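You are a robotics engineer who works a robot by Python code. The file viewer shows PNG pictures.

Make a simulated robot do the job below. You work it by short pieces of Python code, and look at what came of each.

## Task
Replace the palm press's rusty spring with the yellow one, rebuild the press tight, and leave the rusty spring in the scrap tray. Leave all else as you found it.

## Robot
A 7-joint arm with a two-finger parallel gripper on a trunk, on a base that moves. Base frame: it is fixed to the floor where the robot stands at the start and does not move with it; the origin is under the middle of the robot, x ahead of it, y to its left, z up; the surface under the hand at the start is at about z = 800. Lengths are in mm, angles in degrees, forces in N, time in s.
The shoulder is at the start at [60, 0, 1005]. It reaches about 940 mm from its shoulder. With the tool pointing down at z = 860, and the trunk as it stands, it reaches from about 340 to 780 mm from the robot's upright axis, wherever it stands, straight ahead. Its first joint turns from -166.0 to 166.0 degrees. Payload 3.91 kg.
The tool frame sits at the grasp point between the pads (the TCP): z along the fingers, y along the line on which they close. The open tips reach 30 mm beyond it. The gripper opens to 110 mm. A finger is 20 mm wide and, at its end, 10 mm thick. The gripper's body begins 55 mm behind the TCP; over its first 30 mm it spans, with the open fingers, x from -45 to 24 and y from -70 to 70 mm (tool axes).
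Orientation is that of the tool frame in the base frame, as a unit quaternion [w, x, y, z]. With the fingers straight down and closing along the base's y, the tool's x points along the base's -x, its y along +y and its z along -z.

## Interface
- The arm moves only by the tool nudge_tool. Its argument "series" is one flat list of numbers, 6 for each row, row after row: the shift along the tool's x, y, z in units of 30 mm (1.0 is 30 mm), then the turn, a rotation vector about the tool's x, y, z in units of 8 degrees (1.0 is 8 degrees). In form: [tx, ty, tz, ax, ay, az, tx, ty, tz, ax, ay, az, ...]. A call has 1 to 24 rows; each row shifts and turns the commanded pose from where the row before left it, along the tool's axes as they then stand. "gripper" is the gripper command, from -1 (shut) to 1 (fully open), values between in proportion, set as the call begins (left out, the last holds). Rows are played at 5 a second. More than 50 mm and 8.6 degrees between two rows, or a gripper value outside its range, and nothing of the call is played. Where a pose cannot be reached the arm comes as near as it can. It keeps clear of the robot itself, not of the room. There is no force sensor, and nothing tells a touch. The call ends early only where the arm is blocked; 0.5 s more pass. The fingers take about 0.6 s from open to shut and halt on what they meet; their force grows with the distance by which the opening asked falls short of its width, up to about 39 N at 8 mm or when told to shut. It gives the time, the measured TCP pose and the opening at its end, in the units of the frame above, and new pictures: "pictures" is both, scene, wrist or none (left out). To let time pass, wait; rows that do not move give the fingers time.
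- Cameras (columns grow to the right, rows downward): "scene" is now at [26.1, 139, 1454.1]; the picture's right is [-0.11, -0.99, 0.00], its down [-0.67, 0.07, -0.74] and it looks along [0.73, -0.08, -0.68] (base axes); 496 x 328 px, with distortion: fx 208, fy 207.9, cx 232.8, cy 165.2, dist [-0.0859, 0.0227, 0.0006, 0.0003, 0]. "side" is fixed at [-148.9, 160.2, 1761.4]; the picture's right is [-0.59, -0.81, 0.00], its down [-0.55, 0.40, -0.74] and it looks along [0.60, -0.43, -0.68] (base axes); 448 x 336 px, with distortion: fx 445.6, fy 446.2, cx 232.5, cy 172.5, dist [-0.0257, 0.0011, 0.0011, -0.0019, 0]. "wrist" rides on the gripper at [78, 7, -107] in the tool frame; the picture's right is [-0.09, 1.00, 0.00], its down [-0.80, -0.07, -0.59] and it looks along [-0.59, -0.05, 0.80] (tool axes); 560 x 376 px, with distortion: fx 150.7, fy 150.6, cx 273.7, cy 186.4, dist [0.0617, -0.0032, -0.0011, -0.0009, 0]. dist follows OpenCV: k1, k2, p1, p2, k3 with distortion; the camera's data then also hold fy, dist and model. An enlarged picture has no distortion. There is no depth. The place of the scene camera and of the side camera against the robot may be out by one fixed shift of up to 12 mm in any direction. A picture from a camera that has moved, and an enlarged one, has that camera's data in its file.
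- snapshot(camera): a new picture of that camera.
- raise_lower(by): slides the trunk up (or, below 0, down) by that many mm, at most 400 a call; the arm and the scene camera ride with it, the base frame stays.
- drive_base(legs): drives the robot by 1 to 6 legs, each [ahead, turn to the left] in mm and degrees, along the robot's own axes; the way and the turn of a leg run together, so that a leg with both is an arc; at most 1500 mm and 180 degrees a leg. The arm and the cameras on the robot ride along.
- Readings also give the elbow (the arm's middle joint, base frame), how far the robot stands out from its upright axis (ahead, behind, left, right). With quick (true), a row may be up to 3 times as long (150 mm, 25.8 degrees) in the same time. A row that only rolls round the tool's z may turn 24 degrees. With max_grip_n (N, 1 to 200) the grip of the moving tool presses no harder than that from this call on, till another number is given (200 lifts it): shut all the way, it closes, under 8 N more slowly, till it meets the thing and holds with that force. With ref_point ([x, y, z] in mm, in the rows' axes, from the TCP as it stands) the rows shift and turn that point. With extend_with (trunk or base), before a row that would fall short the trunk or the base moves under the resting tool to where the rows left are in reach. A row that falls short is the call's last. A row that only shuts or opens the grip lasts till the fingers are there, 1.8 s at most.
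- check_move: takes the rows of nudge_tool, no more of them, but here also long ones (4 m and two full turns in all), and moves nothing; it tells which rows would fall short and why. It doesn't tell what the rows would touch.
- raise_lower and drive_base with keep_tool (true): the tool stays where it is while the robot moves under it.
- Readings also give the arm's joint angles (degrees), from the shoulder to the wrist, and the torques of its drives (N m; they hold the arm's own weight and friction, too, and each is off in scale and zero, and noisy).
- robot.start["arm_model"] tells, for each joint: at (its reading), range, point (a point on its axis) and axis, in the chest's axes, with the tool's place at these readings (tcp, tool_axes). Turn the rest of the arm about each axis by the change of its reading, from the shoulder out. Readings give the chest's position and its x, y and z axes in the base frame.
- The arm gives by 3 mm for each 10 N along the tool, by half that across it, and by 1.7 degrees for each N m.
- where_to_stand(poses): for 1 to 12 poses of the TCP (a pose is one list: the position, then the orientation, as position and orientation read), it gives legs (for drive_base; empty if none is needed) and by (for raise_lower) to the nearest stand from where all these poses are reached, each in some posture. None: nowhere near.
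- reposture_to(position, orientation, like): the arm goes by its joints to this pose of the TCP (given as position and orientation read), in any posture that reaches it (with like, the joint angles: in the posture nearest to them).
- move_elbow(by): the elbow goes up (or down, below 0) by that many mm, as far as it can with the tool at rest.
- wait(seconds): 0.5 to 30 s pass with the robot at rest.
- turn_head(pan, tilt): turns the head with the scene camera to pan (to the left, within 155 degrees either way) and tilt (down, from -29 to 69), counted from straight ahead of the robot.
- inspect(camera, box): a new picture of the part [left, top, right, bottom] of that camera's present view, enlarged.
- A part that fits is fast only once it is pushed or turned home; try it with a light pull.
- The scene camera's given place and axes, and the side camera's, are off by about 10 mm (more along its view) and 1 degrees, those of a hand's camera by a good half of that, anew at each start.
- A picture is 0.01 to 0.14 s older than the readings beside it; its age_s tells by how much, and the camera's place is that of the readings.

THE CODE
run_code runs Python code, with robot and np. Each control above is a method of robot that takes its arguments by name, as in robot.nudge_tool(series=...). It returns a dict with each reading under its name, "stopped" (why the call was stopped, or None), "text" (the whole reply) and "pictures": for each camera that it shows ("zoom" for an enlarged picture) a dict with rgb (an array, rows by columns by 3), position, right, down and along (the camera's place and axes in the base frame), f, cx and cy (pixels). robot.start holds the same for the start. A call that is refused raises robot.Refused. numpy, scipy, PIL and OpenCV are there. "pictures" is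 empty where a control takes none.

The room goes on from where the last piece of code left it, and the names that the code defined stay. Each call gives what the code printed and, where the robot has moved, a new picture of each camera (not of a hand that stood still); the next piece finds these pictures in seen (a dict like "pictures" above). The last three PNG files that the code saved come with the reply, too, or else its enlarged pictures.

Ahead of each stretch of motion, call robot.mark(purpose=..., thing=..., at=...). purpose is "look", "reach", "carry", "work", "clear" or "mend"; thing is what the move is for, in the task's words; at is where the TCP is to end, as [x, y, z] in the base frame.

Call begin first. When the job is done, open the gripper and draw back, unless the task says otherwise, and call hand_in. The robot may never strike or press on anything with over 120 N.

Request:
begin()

```text
The code runs in /workdir/runs/start0.
clock: 0.0
position: [430.0, -95.9, 1040.8]
orientation: [0.0, 0.001, 1.0, 0.0]
width: 110.2
joint angles: [15.3, 3.0, 0.9, 116.0, -0.1, 61.0, -14.4]
joint torques: [-0.31, -9.29, 1.54, -7.98, -0.07, 0.12, 0.06]
elbow: [116.2, -15.4, 1385.0]
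trunk travel left (down, up): [-450.0, 160.0]
robot x, y, heading: [1.7, -5.2, 0.2]
stands out: [481.0, 250.0, 258.0, 258.0]
chest position: [1.0, -0.4, 1005.1]
chest axes: [[1.0, 0.0, 0.0], [0.0, 1.0, 0.0], [0.0, 0.0, 1.0]]
head pan, tilt: [-6.2, 42.6]
at 0 s; pictures: scene, wrist, side
```

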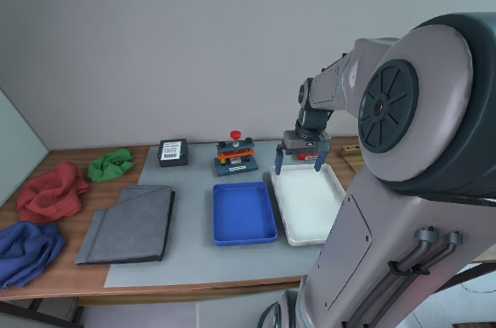

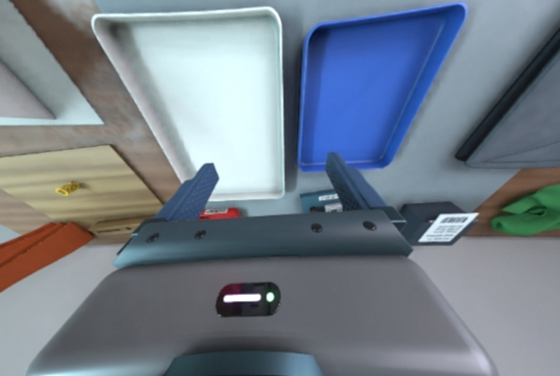

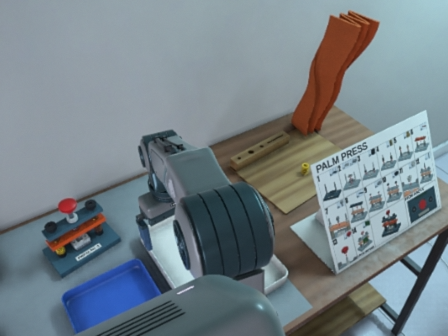

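```python
import numpy as np, cv2
from PIL import Image
print({k:(v if k!='pictures' else list(v)) for k,v in robot.start.items()})
def save(p,name,s=1):
    im=Image.fromarray(p['rgb'] if isinstance(p,dict) else p)
    if s!=1: im=im.resize((int(im.width*s),int(im.height*s)),Image.LANCZOS)
    im.save(name)
a=robot.inspect(camera='side',box=[305,105,445,280]); print(a['text']); print({k:v for k,v in a['pictures']['zoom'].items() if k!='rgb'}, a['pictures']['zoom']['rgb'].shape)
save(a['pictures']['zoom'],'a.png')
b=robot.inspect(camera='side',box=[35,190,130,285]); save(b['pictures']['zoom'],'b.png')
c=robot.inspect(camera='scene',box=[205,122,270,182]); save(c['pictures']['zoom'],'c.png')
```

```text
{'stopped': None, 'text': 'clock: 0.0\nposition: [430.0, -95.9, 1040.8]\norientation: [0.0, 0.001, 1.0, 0.0]\nwidth: 110.2\njoint angles: [15.3, 3.0, 0.9, 116.0, -0.1, 61.0, -14.4]\njoint torques: [-0.31, -9.29, 1.54, -7.98, -0.07, 0.12, 0.06]\nelbow: [116.2, -15.4, 1385.0]\ntrunk travel left (down, up): [-450.0, 160.0]\nrobot x, y, heading: [1.7, -5.2, 0.2]\nstands out: [481.0, 250.0, 258.0, 258.0]\nchest position: [1.0, -0.4, 1005.1]\nchest axes: [[1.0, 0.0, 0.0], [0.0, 1.0, 0.0], [0.0, 0.0, 1.0]]\nhead pan, tilt: [-6.2, 42.6]', 'clock': 0.0, 'position': [430.0, -95.9, 1040.8], 'orientation': [0.0, 0.001, 1.0, 0.0], 'width': 110.2, 'joint angles': [15.3, 3.0, 0.9, 116.0, -0.1, 61.0, -14.4], 'joint torques': [-0.31, -9.29, 1.54, -7.98, -0.07, 0.12, 0.06], 'elbow': [116.2, -15.4, 1385.0], 'trunk travel left (down, up)': [-450.0, 160.0], 'robot x, y, heading': [1.7, -5.2, 0.2], 'stands out': [481.0, 250.0, 258.0, 258.0], 'chest position': [1.0, -0.4, 1005.1], 'chest axes': [[1.0, 0.0, 0.0], [0.0, 1.0, 0.0], [0.0, 0.0, 1.0]], 'head pan, tilt': [-6.2, 42.6], 'pictures': ['scene',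 'wrist', 'side'], 'arm_model': {'at': [15.33, 3.04, 0.87, 115.98, -0.06, 60.97, -14.44], 'range': [[-164.0, 164.0], [-84.0, 118.0], [-147.0, 147.0], [2.0, 147.0], [-164.0, 164.0], [-115.0, 115.0], [-172.0, 172.0]], 'point': [[60.0, 0.0, -159.9], [60.0, 0.0, 0.1], [65.8, -1.7, 113.9], [116.0, -14.8, 377.5], [228.6, -43.9, 356.2], [430.1, -95.7, 240.8], [430.1, -95.7, 170.8]], 'axis': [[0.0, 0.0, -1.0], [0.2644, 0.9644, 0.0001], [0.0512, -0.0141, 0.9986], [0.2498, 0.9683, 0.0009], [0.8468, -0.218, -0.4852], [0.2492, 0.9684, -0.0001], [0.0, -0.0001, -1.0]], 'slides': [False, False, False, False, False, False, False], 'tcp': [430.1, -95.8, 35.8], 'tool_axes': [[-1.0, -0.0001, 0.0], [-0.0001, 1.0, -0.0001], [0.0, -0.0001, -1.0]]}}
1.89 times; it has an f, cx and cy of its own
{'position': array([-148.9,  160.2, 1761.4]), 'right': array([-0.5888, -0.8083,  0.    ]), 'down': array([-0.5467,  0.3983, -0.7365]), 'along': array([ 0.5953, -0.4337, -0.6764]), 'f': 841.4, 'cx': 2.7, 'cy': 128.5, 'age_s': 0.023} (333, 448, 3)
at 0 s; pictures: a.png, b.png, c.png
```

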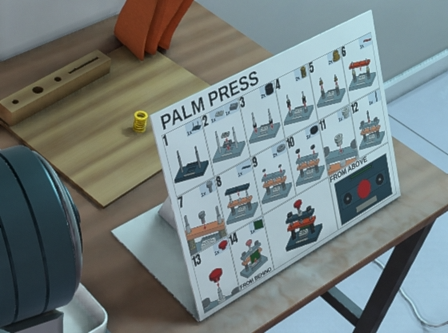

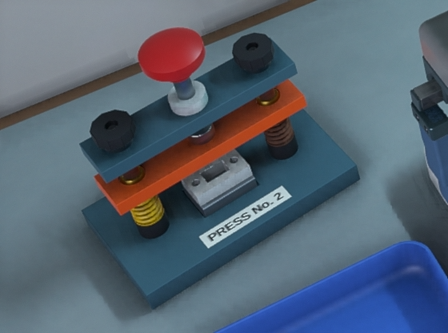

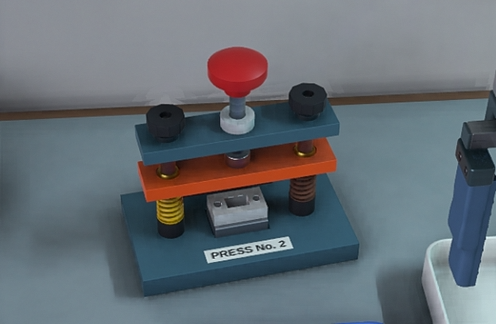

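```python
def zoom(cam,box,name=None,s=2):
    r=robot.inspect(camera=cam,box=[int(v) for v in box]); p=r['pictures']['zoom']
    if name: save(p,name,s)
    return p
zoom('side',[308,140,378,210],'a.png',3)
zoom('side',[368,108,440,180],'b.png',3)
zoom('side',[318,195,392,275],'c.png',3)
```

```text
at 0 s; pictures: a.png, b.png, c.png
```

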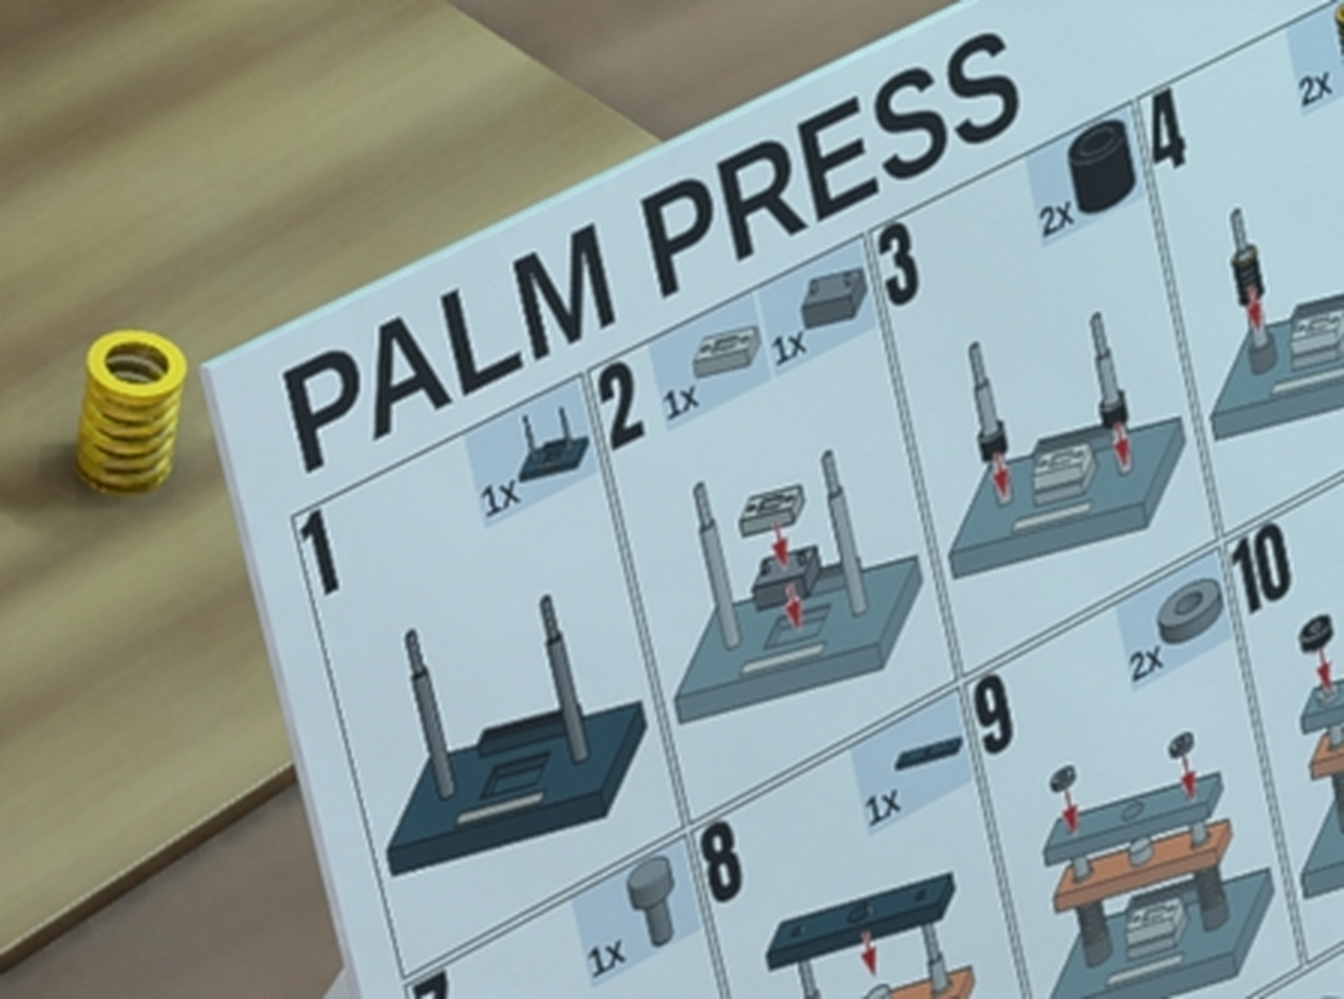

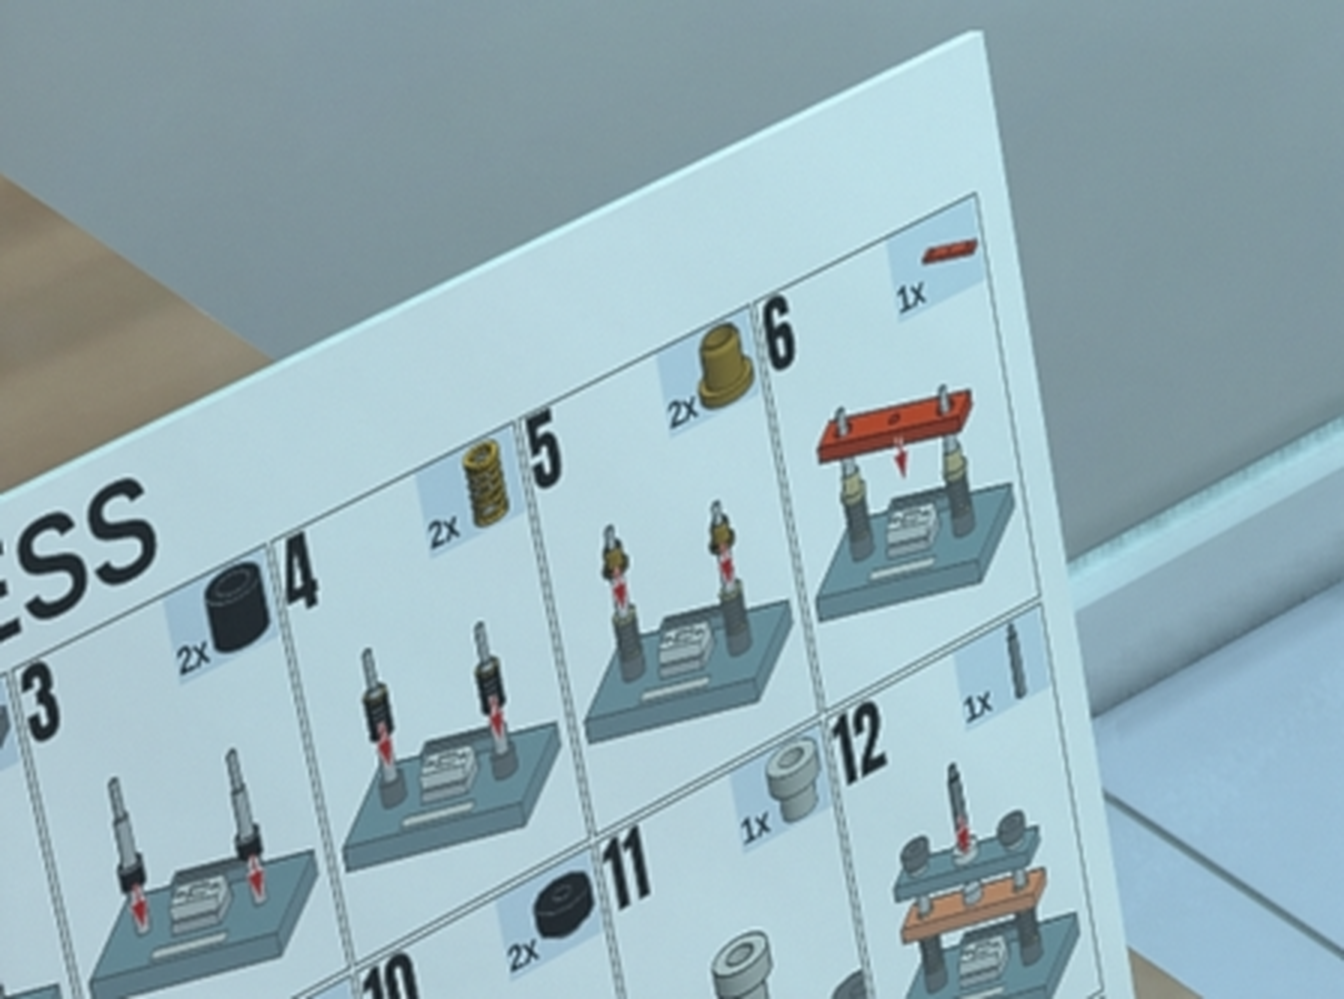

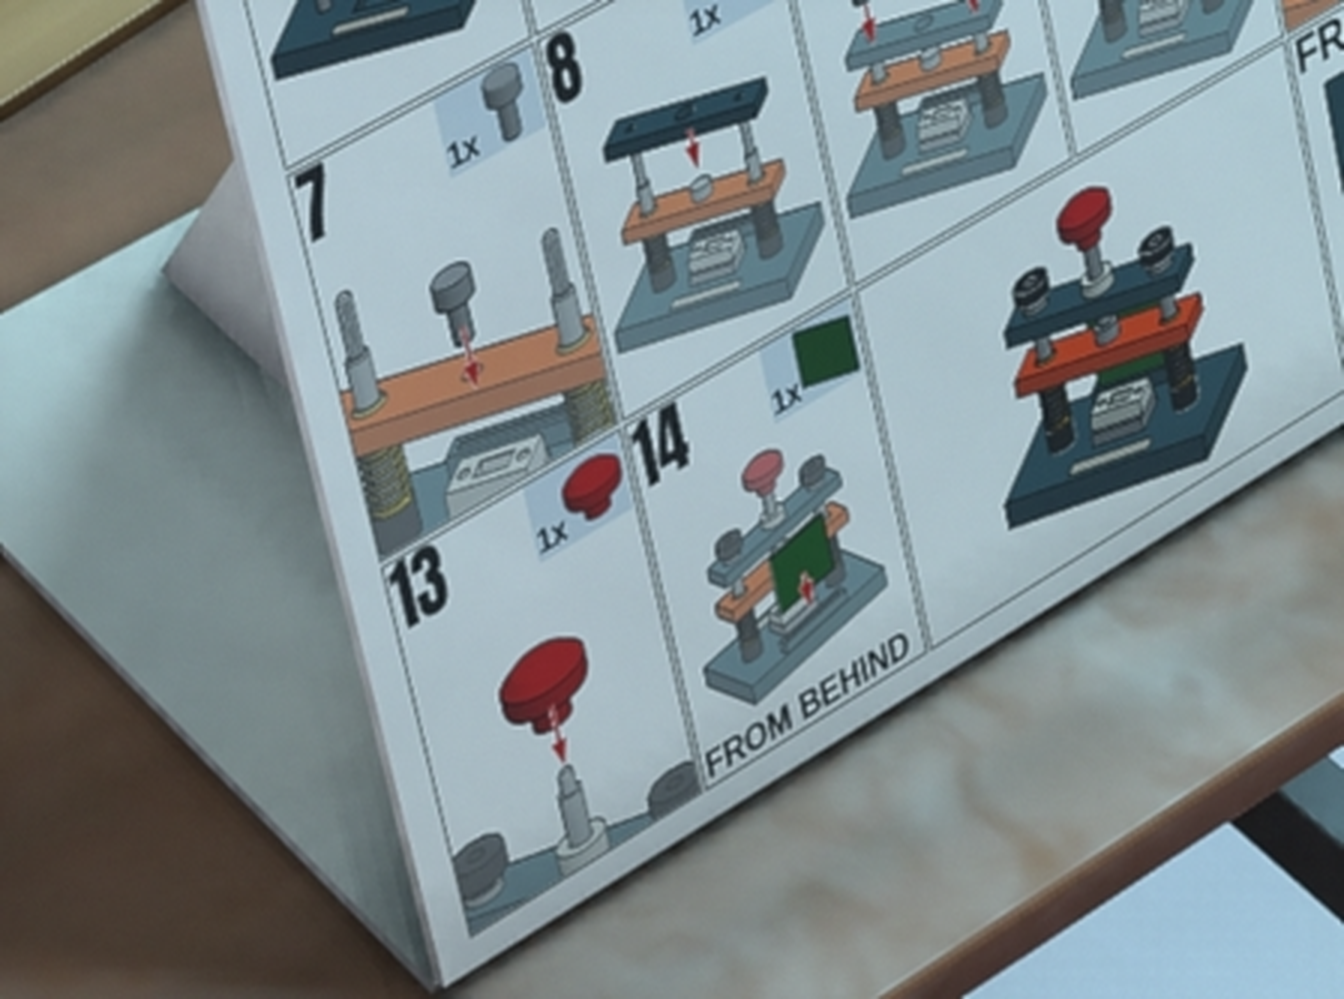

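```python
zoom('side',[360,150,435,215],'a.png',3)
zoom('side',[40,192,120,272],'b.png',3)
zoom('scene',[208,125,266,180],'c.png',3)
```

```text
at 0 s; pictures: a.png, b.png, c.png
```

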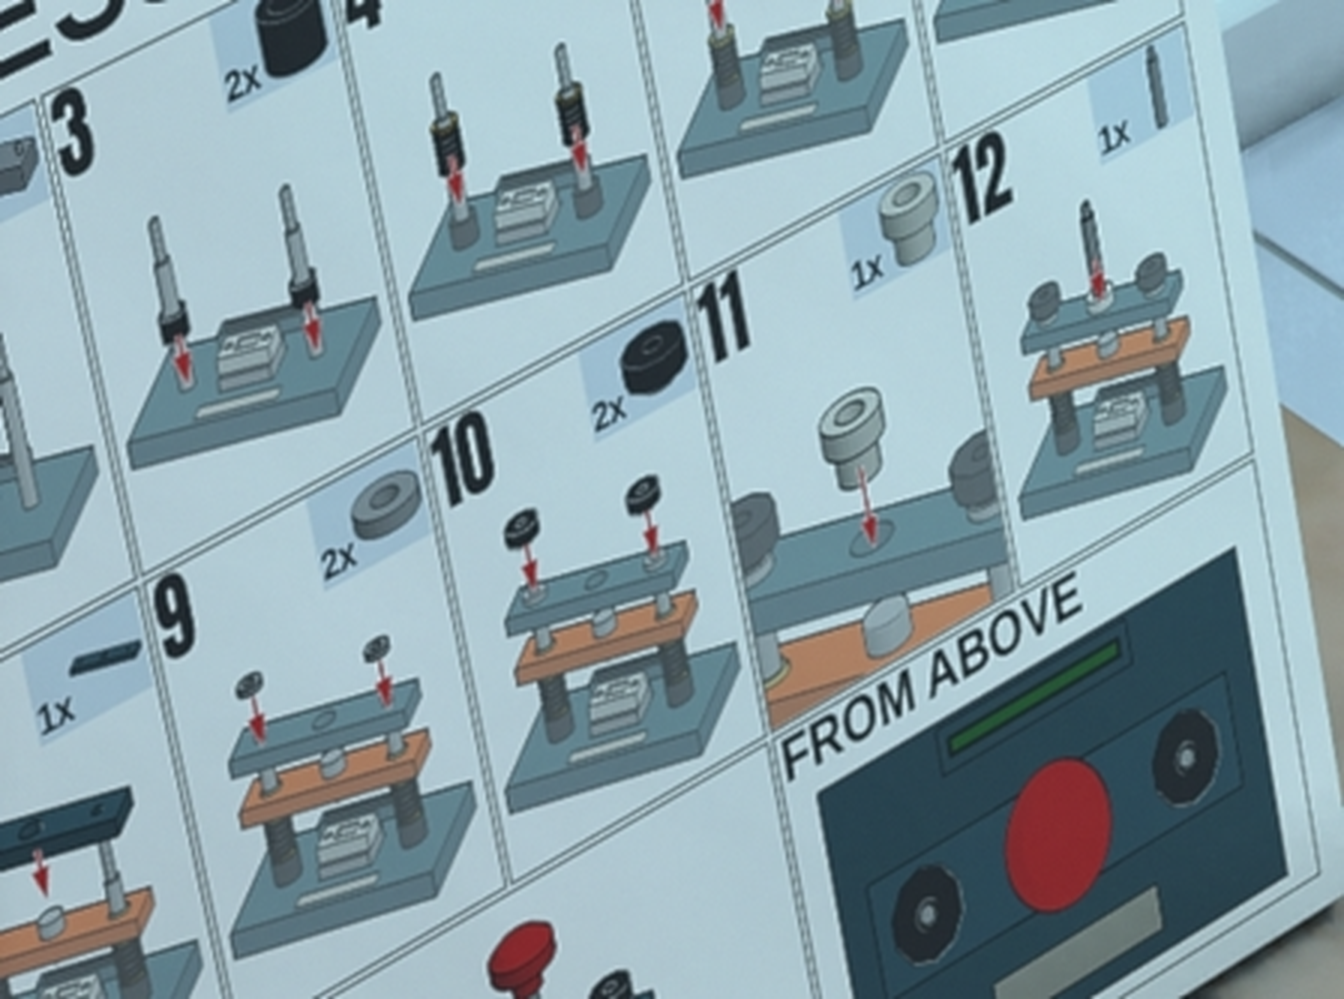

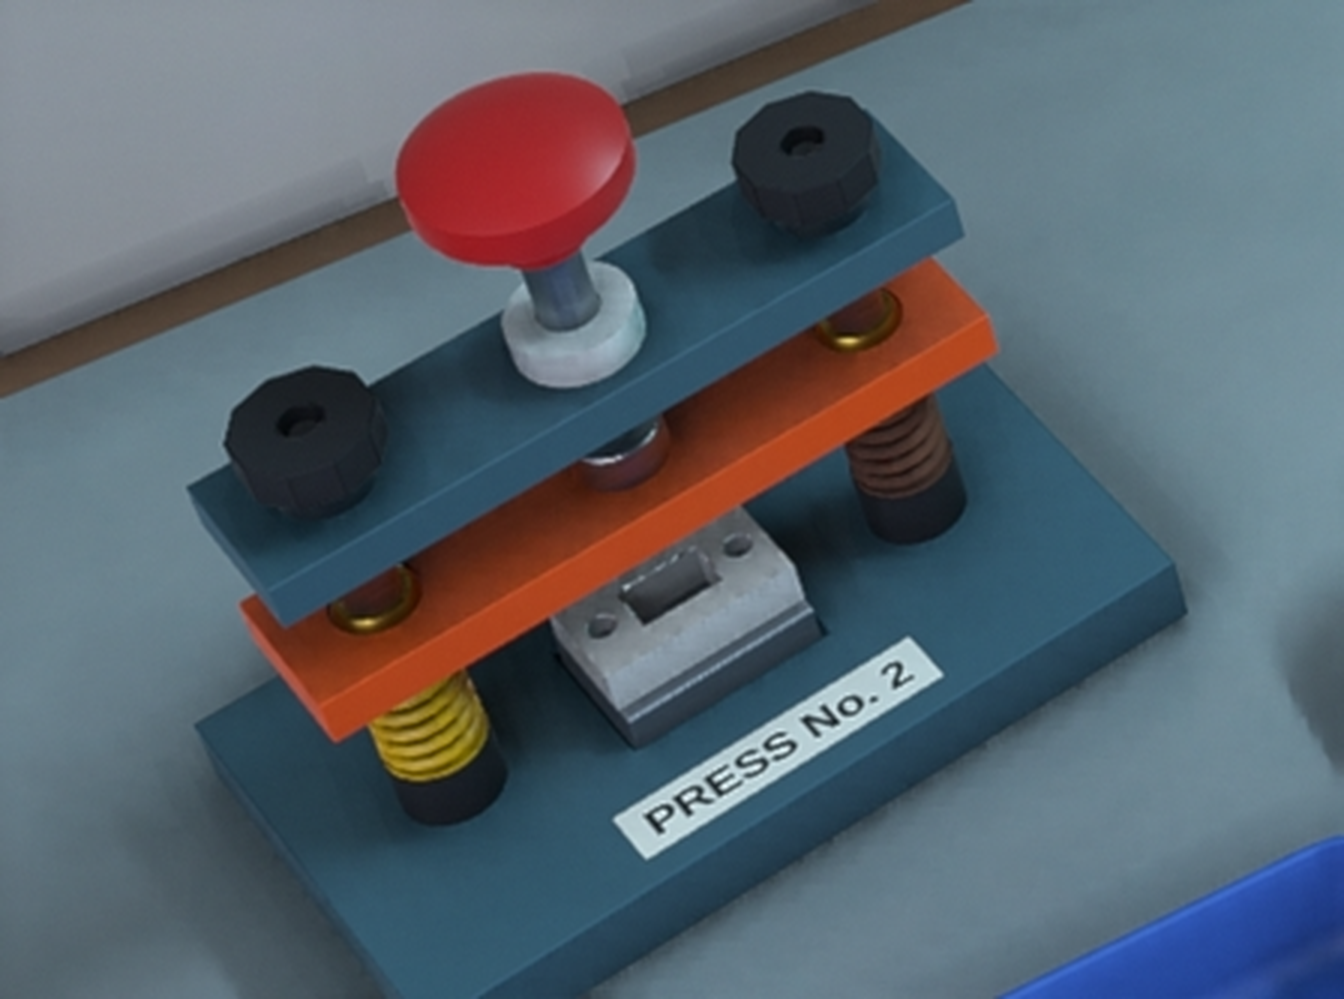

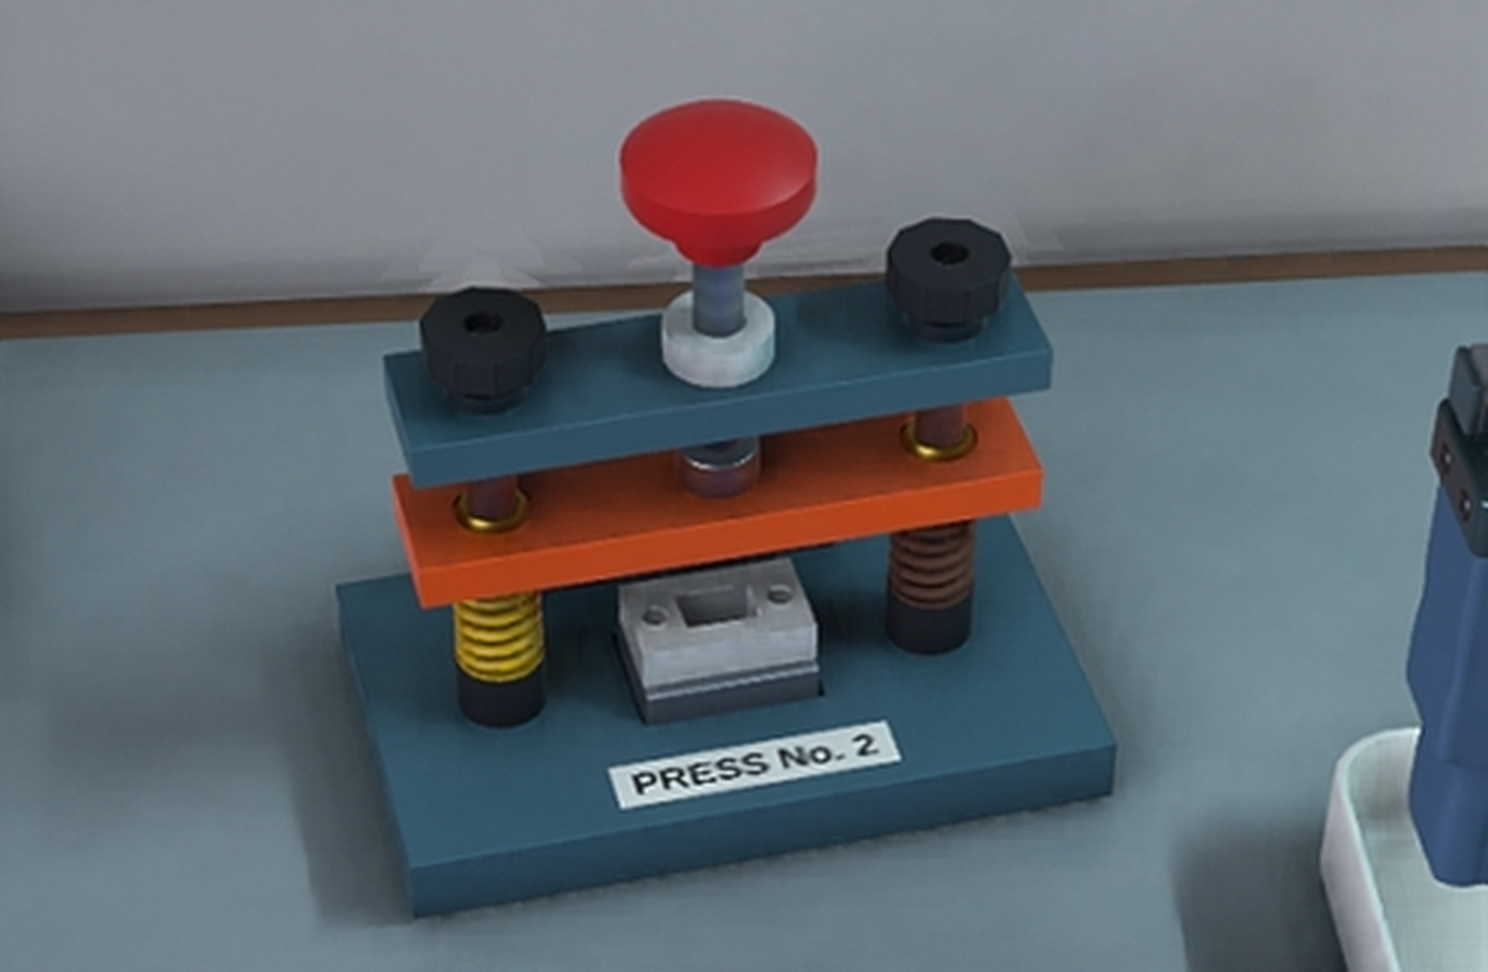

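```python
zoom('scene',[265,125,375,205],'a.png',3)
zoom('side',[215,110,335,220],'b.png',3)
zoom('wrist',[180,170,360,240],'c.png',2.5)
```

```text
at 0 s; pictures: a.png, b.png, c.png
```

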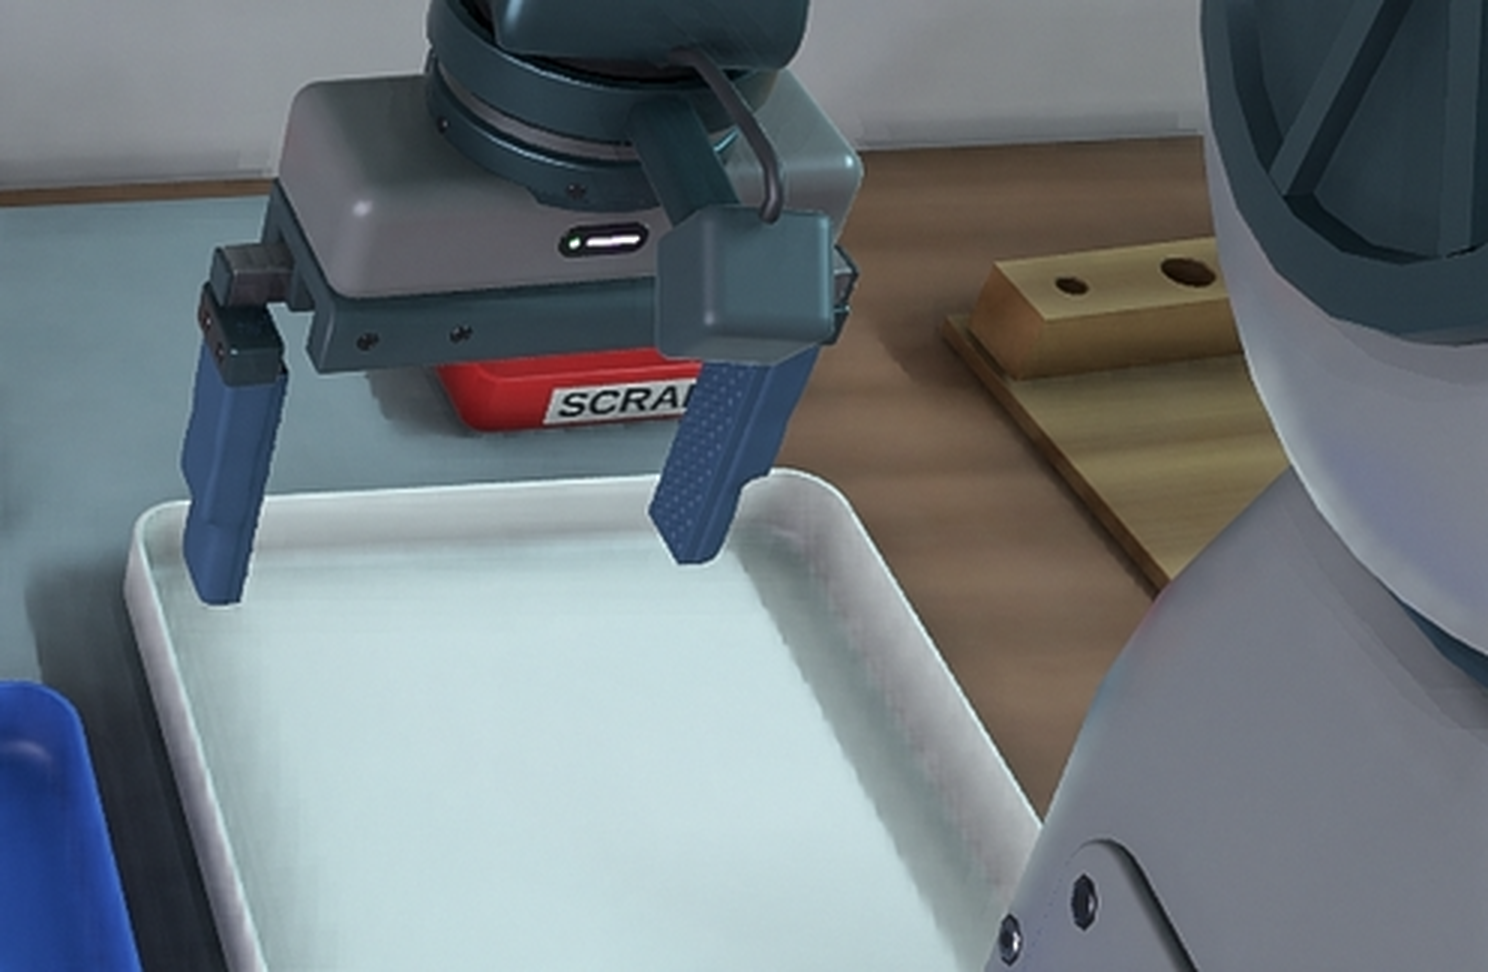

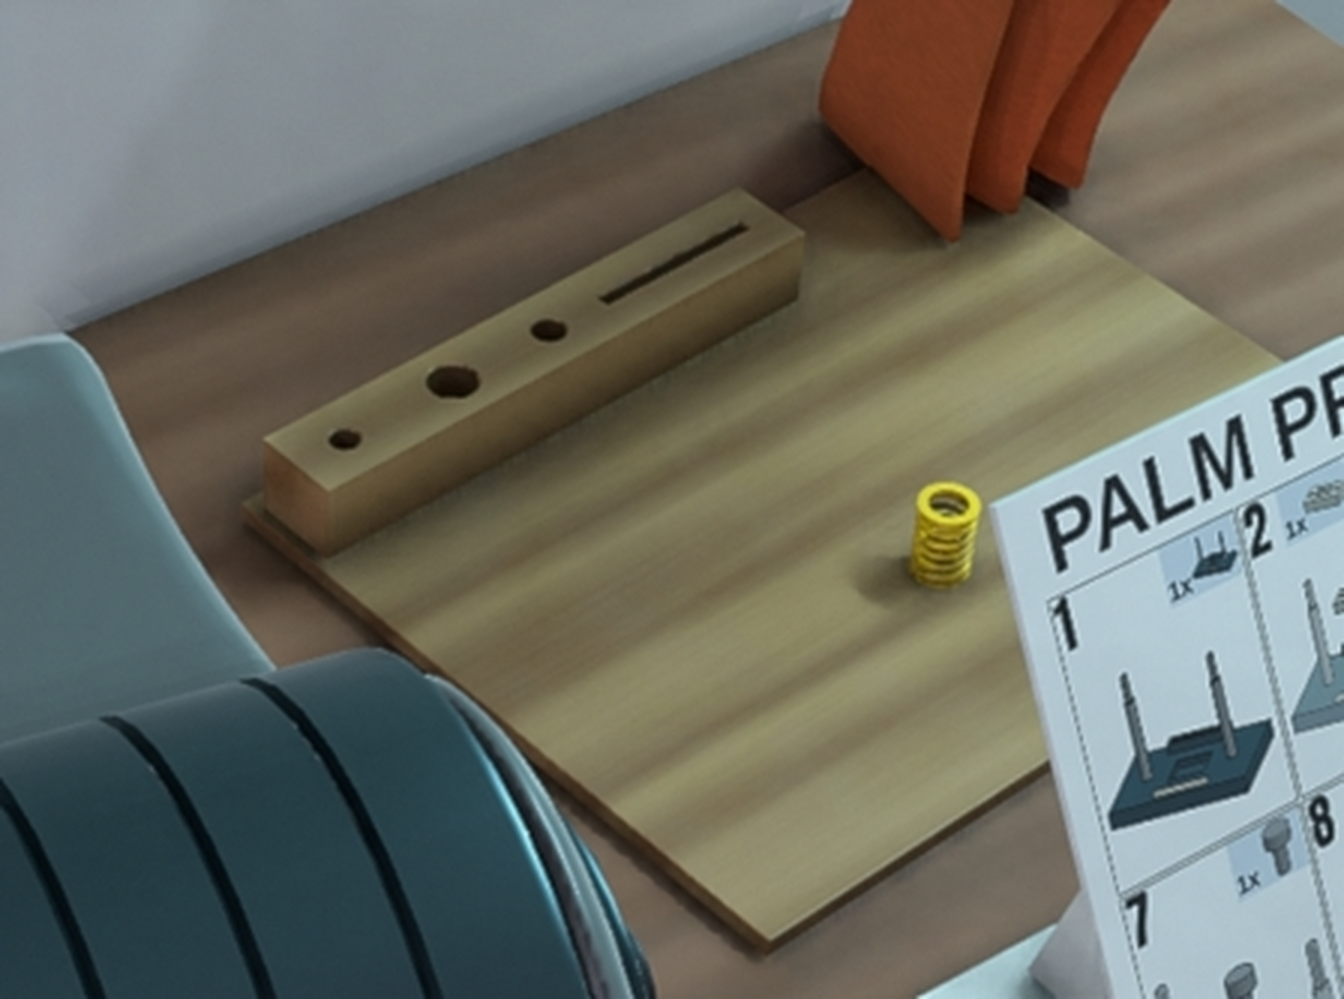

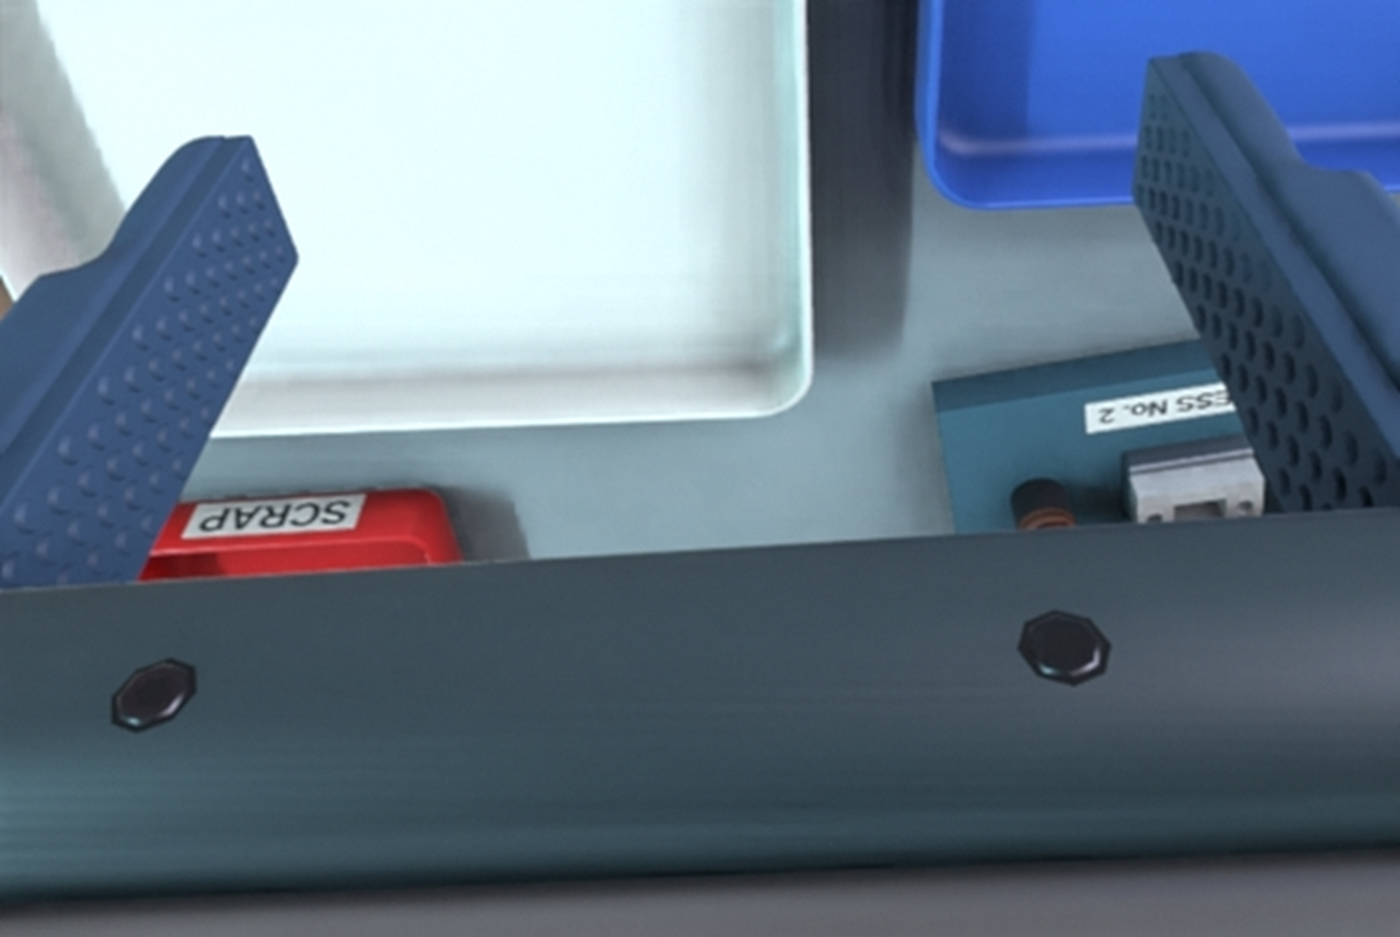

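```python
from scipy.spatial.transform import Rotation as Rot
from scipy.optimize import least_squares
Z={}
Z['side0']=zoom('side',[40,192,120,272]); Z['scene0']=zoom('scene',[208,125,266,180])
for k in Z: print({a:b for a,b in Z[k].items() if a!='rgb'},Z[k]['rgb'].shape)
def ray(p,uv,s=1):
    u=(uv[0]+.5)/s-.5; v=(uv[1]+.5)/s-.5
    d=np.array(p['along'])+np.array(p['right'])*(u-p['cx'])/p['f']+np.array(p['down'])*(v-p['cy'])/p['f']
    return np.array(p['position'],float),d/np.linalg.norm(d)
def tri(rays):
    A=np.zeros((3,3));b=np.zeros(3)
    for o,d in rays:
        M=np.eye(3)-np.outer(d,d);A+=M;b+=M@o
    x=np.linalg.solve(A,b)
    return x,[round(float(np.linalg.norm(np.cross(x-o,d))),1) for o,d in rays]
def onz(r,z):
    o,d=r; return o+d*(z-o[2])/d[2]
pts={'base_FR_top':((1172,561),(1116,742)),'base_FR_bot':((1187,610),(1112,793)),'base_BL_top':((195,726),(336,586)),
'top_FL_top':((275,592),(410,450)),'top_FL_bot':((287,627),(413,488)),'top_BL_top':((188,487),(384,355)),'top_FR_top':((952,195),(1052,349)),'top_FR_bot':((963,234),(1050,387)),
'or_FL_top':((325,707),(419,568)),'or_FL_bot':((336,742),(422,607)),'or_FR_top':((989,316),(1042,468)),'or_FR_bot':((998,351),(1040,505)),'or_BL_top':((240,603),(393,478)),
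'nutL':((301,420),(483,322)),'nutR':((802,139),(948,253)),'lab_FL':((647,859),(620,809)),'lab_FR':((942,673),(901,760)),'lab_BL':((613,819),(609,768)),'lab_BR':((908,637),(887,720)),
'dieL':((602,626),(656,614)),'dieR':((738,545),(780,594))}
for k,(a,b) in pts.items():
    x,e=tri([ray(Z['side0'],a,3),ray(Z['scene0'],b,3)]); print(k,x.round(1),e)
```

```text
{'position': array([-148.9,  160.2, 1761.4]), 'right': array([-0.5888, -0.8083,  0.    ]), 'down': array([-0.5467,  0.3983, -0.7365]), 'along': array([ 0.5953, -0.4337, -0.6764]), 'f': 1849.8, 'cx': 858.1, 'cy': -80.8, 'age_s': 0.023} (333, 448, 3)
{'position': array([  26.1,  139. , 1454.1]), 'right': array([-1.076e-01, -9.942e-01,  1.000e-04]), 'down': array([-0.6729,  0.0728, -0.7361]), 'along': array([ 0.7319, -0.0792, -0.6768]), 'f': 1218.5, 'cx': 223.3, 'cy': 237.0, 'age_s': 0.016} (324, 496, 3)
base_FR_top [514.8  -4.5 983.5] [6.5, 6.5]
base_FR_bot [511.9  -4.  972.9] [6.5, 6.5]
base_BL_top [574.3 144.5 987.6] [1.2, 1.2]
top_FL_top [ 529.1  127.9 1056.2] [2.5, 2.5]
top_FL_bot [ 529.4  128.1 1047.4] [2.2, 2.2]
top_BL_top [ 566.5  131.3 1049. ] [2.2, 2.2]
top_FR_top [ 566.3    2.5 1038.5] [6.0, 6.0]
top_FR_bot [ 561.5    3.5 1033.3] [5.8, 5.8]
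or_FL_top [ 518.   128.2 1038.5] [2.1, 2.1]
or_FL_bot [ 520.1  128.4 1027.5] [1.8, 1.8]
or_FR_top [ 551.6    5.8 1021.8] [6.2, 6.2]
or_FR_bot [ 550.5    6.  1013.7] [6.0, 6.0]
or_BL_top [ 560.4  131.4 1024.9] [2.0, 2.0]
nutL [ 556.2  112.7 1062.6] [2.8, 2.8]
nutR [ 578.7   21.4 1053.6] [5.6, 5.6]
lab_FL [ 482.7   95.6 1010. ] [2.9, 2.9]
lab_FR [504.5  39.9 994.5] [5.0, 5.0]
lab_BL [ 496.    96.6 1007.4] [2.6, 2.6]
lab_BR [513.7  41.4 996.3] [4.7, 4.7]
dieL [ 535.8   83.4 1007.9] [3.2, 3.2]
dieR [ 543.3   58.  1003.7] [4.3, 4.3]
at 0 s; pictures: 014_zoom.png, 015_zoom.png
```

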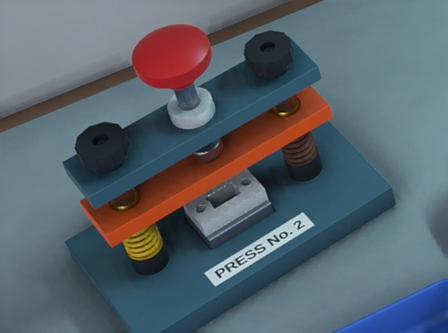

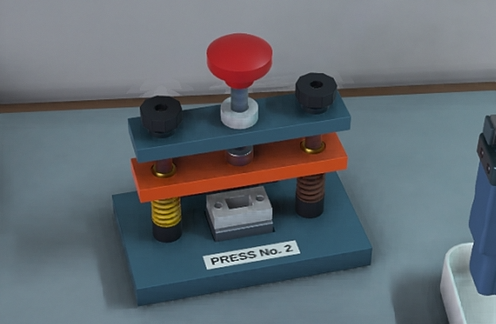

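```python
Z['wrist0']=zoom('wrist',[180,170,360,240])
print({a:b for a,b in Z['wrist0'].items() if a!='rgb'})
print('FRbot',onz(ray(Z['side0'],(1187,610),3),800),onz(ray(Z['scene0'],(1112,793),3),800),onz(ray(Z['wrist0'],(932,382),2.5),800))
print('FLbot',onz(ray(Z['scene0'],(414,917),3),800))
print(tri([ray(Z['scene0'],(1112,793),3),ray(Z['wrist0'],(932,382),2.5)]))
print(tri([ray(Z['scene0'],(1116,742),3),ray(Z['wrist0'],(937,413),2.5)]))
print(tri([ray(Z['side0'],(1187,610),3),ray(Z['wrist0'],(932,382),2.5)]))
print(tri([ray(Z['scene0'],(901,760),3),ray(Z['wrist0'],(1086,404),2.5)]))
print(tri([ray(Z['scene0'],(780,594),3),ray(Z['wrist0'],(1156,518),2.5)]))
Z['side_sp']=zoom('side',[215,110,335,220])
print('spring',onz(ray(Z['side_sp'],(941,568),3),805))
for uv in [(245,510),(765,940),(345,439),(453,382),(548,330)]: print(onz(ray(Z['side_sp'],uv,3),805),onz(ray(Z['side_sp'],uv,3),835))
s=robot.snapshot(camera='scene')['pictures']['scene']; save(s,'a.png',3); print({a:b for a,b in s.items() if a!='rgb'})
s=robot.snapshot(camera='wrist')['pictures']['wrist']; save(s,'b.png',2.5); print({a:b for a,b in s.items() if a!='rgb'})
s=robot.snapshot(camera='side')['pictures']['side']; save(s,'c.png',3)
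```

```text
{'position': array([ 352.7,  -87.4, 1147. ]), 'right': array([8.650e-02, 9.962e-01, 4.000e-04]), 'down': array([ 0.801 , -0.0697,  0.5947]), 'along': array([ 0.5925, -0.0511, -0.804 ]), 'f': 479.0, 'cx': 290.6, 'cy': 128.9, 'age_s': 0.041}
FRbot [653.35738804 -47.30317742 800.        ] [690.49336115 -47.43864713 800.        ] [642.41704049 -35.52795509 800.        ]
FLbot [665.29625907 134.22024847 800.        ]
(array([623.71086382, -36.29294132, 845.23830414]), [15.3, 15.3])
(array([627.86884383, -36.60553543, 857.09067553]), [15.7, 15.7])
(array([621.41028858, -39.87105267, 831.72126031]), [4.2, 4.2])
(array([634.77313985,  13.81554713, 849.7191819 ]), [15.6, 15.6])
(array([682.41033007,  38.50451338, 860.75048122]), [16.8, 16.8])
spring [ 557.98050215 -638.67810447  805.        ]
[ 726.25896435 -459.47659886  805.        ] [ 698.80730298 -440.03881345  835.        ]
[ 461.80033883 -473.43128032  805.        ] [ 442.64411741 -453.55576965  835.        ]
[ 736.33833697 -511.34762003  805.        ] [ 708.57050959 -490.28276369  835.        ]
[ 738.70803267 -562.76269055  805.        ] [ 710.86587355 -540.08506538  835.        ]
[ 741.71460286 -610.07429458  805.        ] [ 713.77813477 -585.91261658  835.        ]
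{'position': array([  26.1,  139. , 1454.1]), 'right': array([-1.076e-01, -9.942e-01,  1.000e-04]), 'down': array([-0.6729,  0.0728, -0.7361]), 'along': array([ 0.7319, -0.0792, -0.6768]), 'f': 208.0, 'cx': 232.8, 'cy': 165.2, 'fy': 207.9, 'dist': array([-0.0859,  0.0227,  0.0006,  0.0003,  0.    ]), 'model': 'radial', 'age_s': 0.016}
{'position': array([ 352.7,  -87.4, 1147. ]), 'right': array([8.650e-02, 9.962e-01, 4.000e-04]), 'down': array([ 0.801 , -0.0697,  0.5947]), 'along': array([ 0.5925, -0.0511, -0.804 ]), 'f': 150.7, 'cx': 273.7, 'cy': 186.4, 'fy': 150.6, 'dist': array([ 0.0617, -0.0032, -0.0011, -0.0009,  0.    ]), 'model': 'radial', 'age_s': 0.041}
at 0 s; pictures: a.png, b.png, c.png
```

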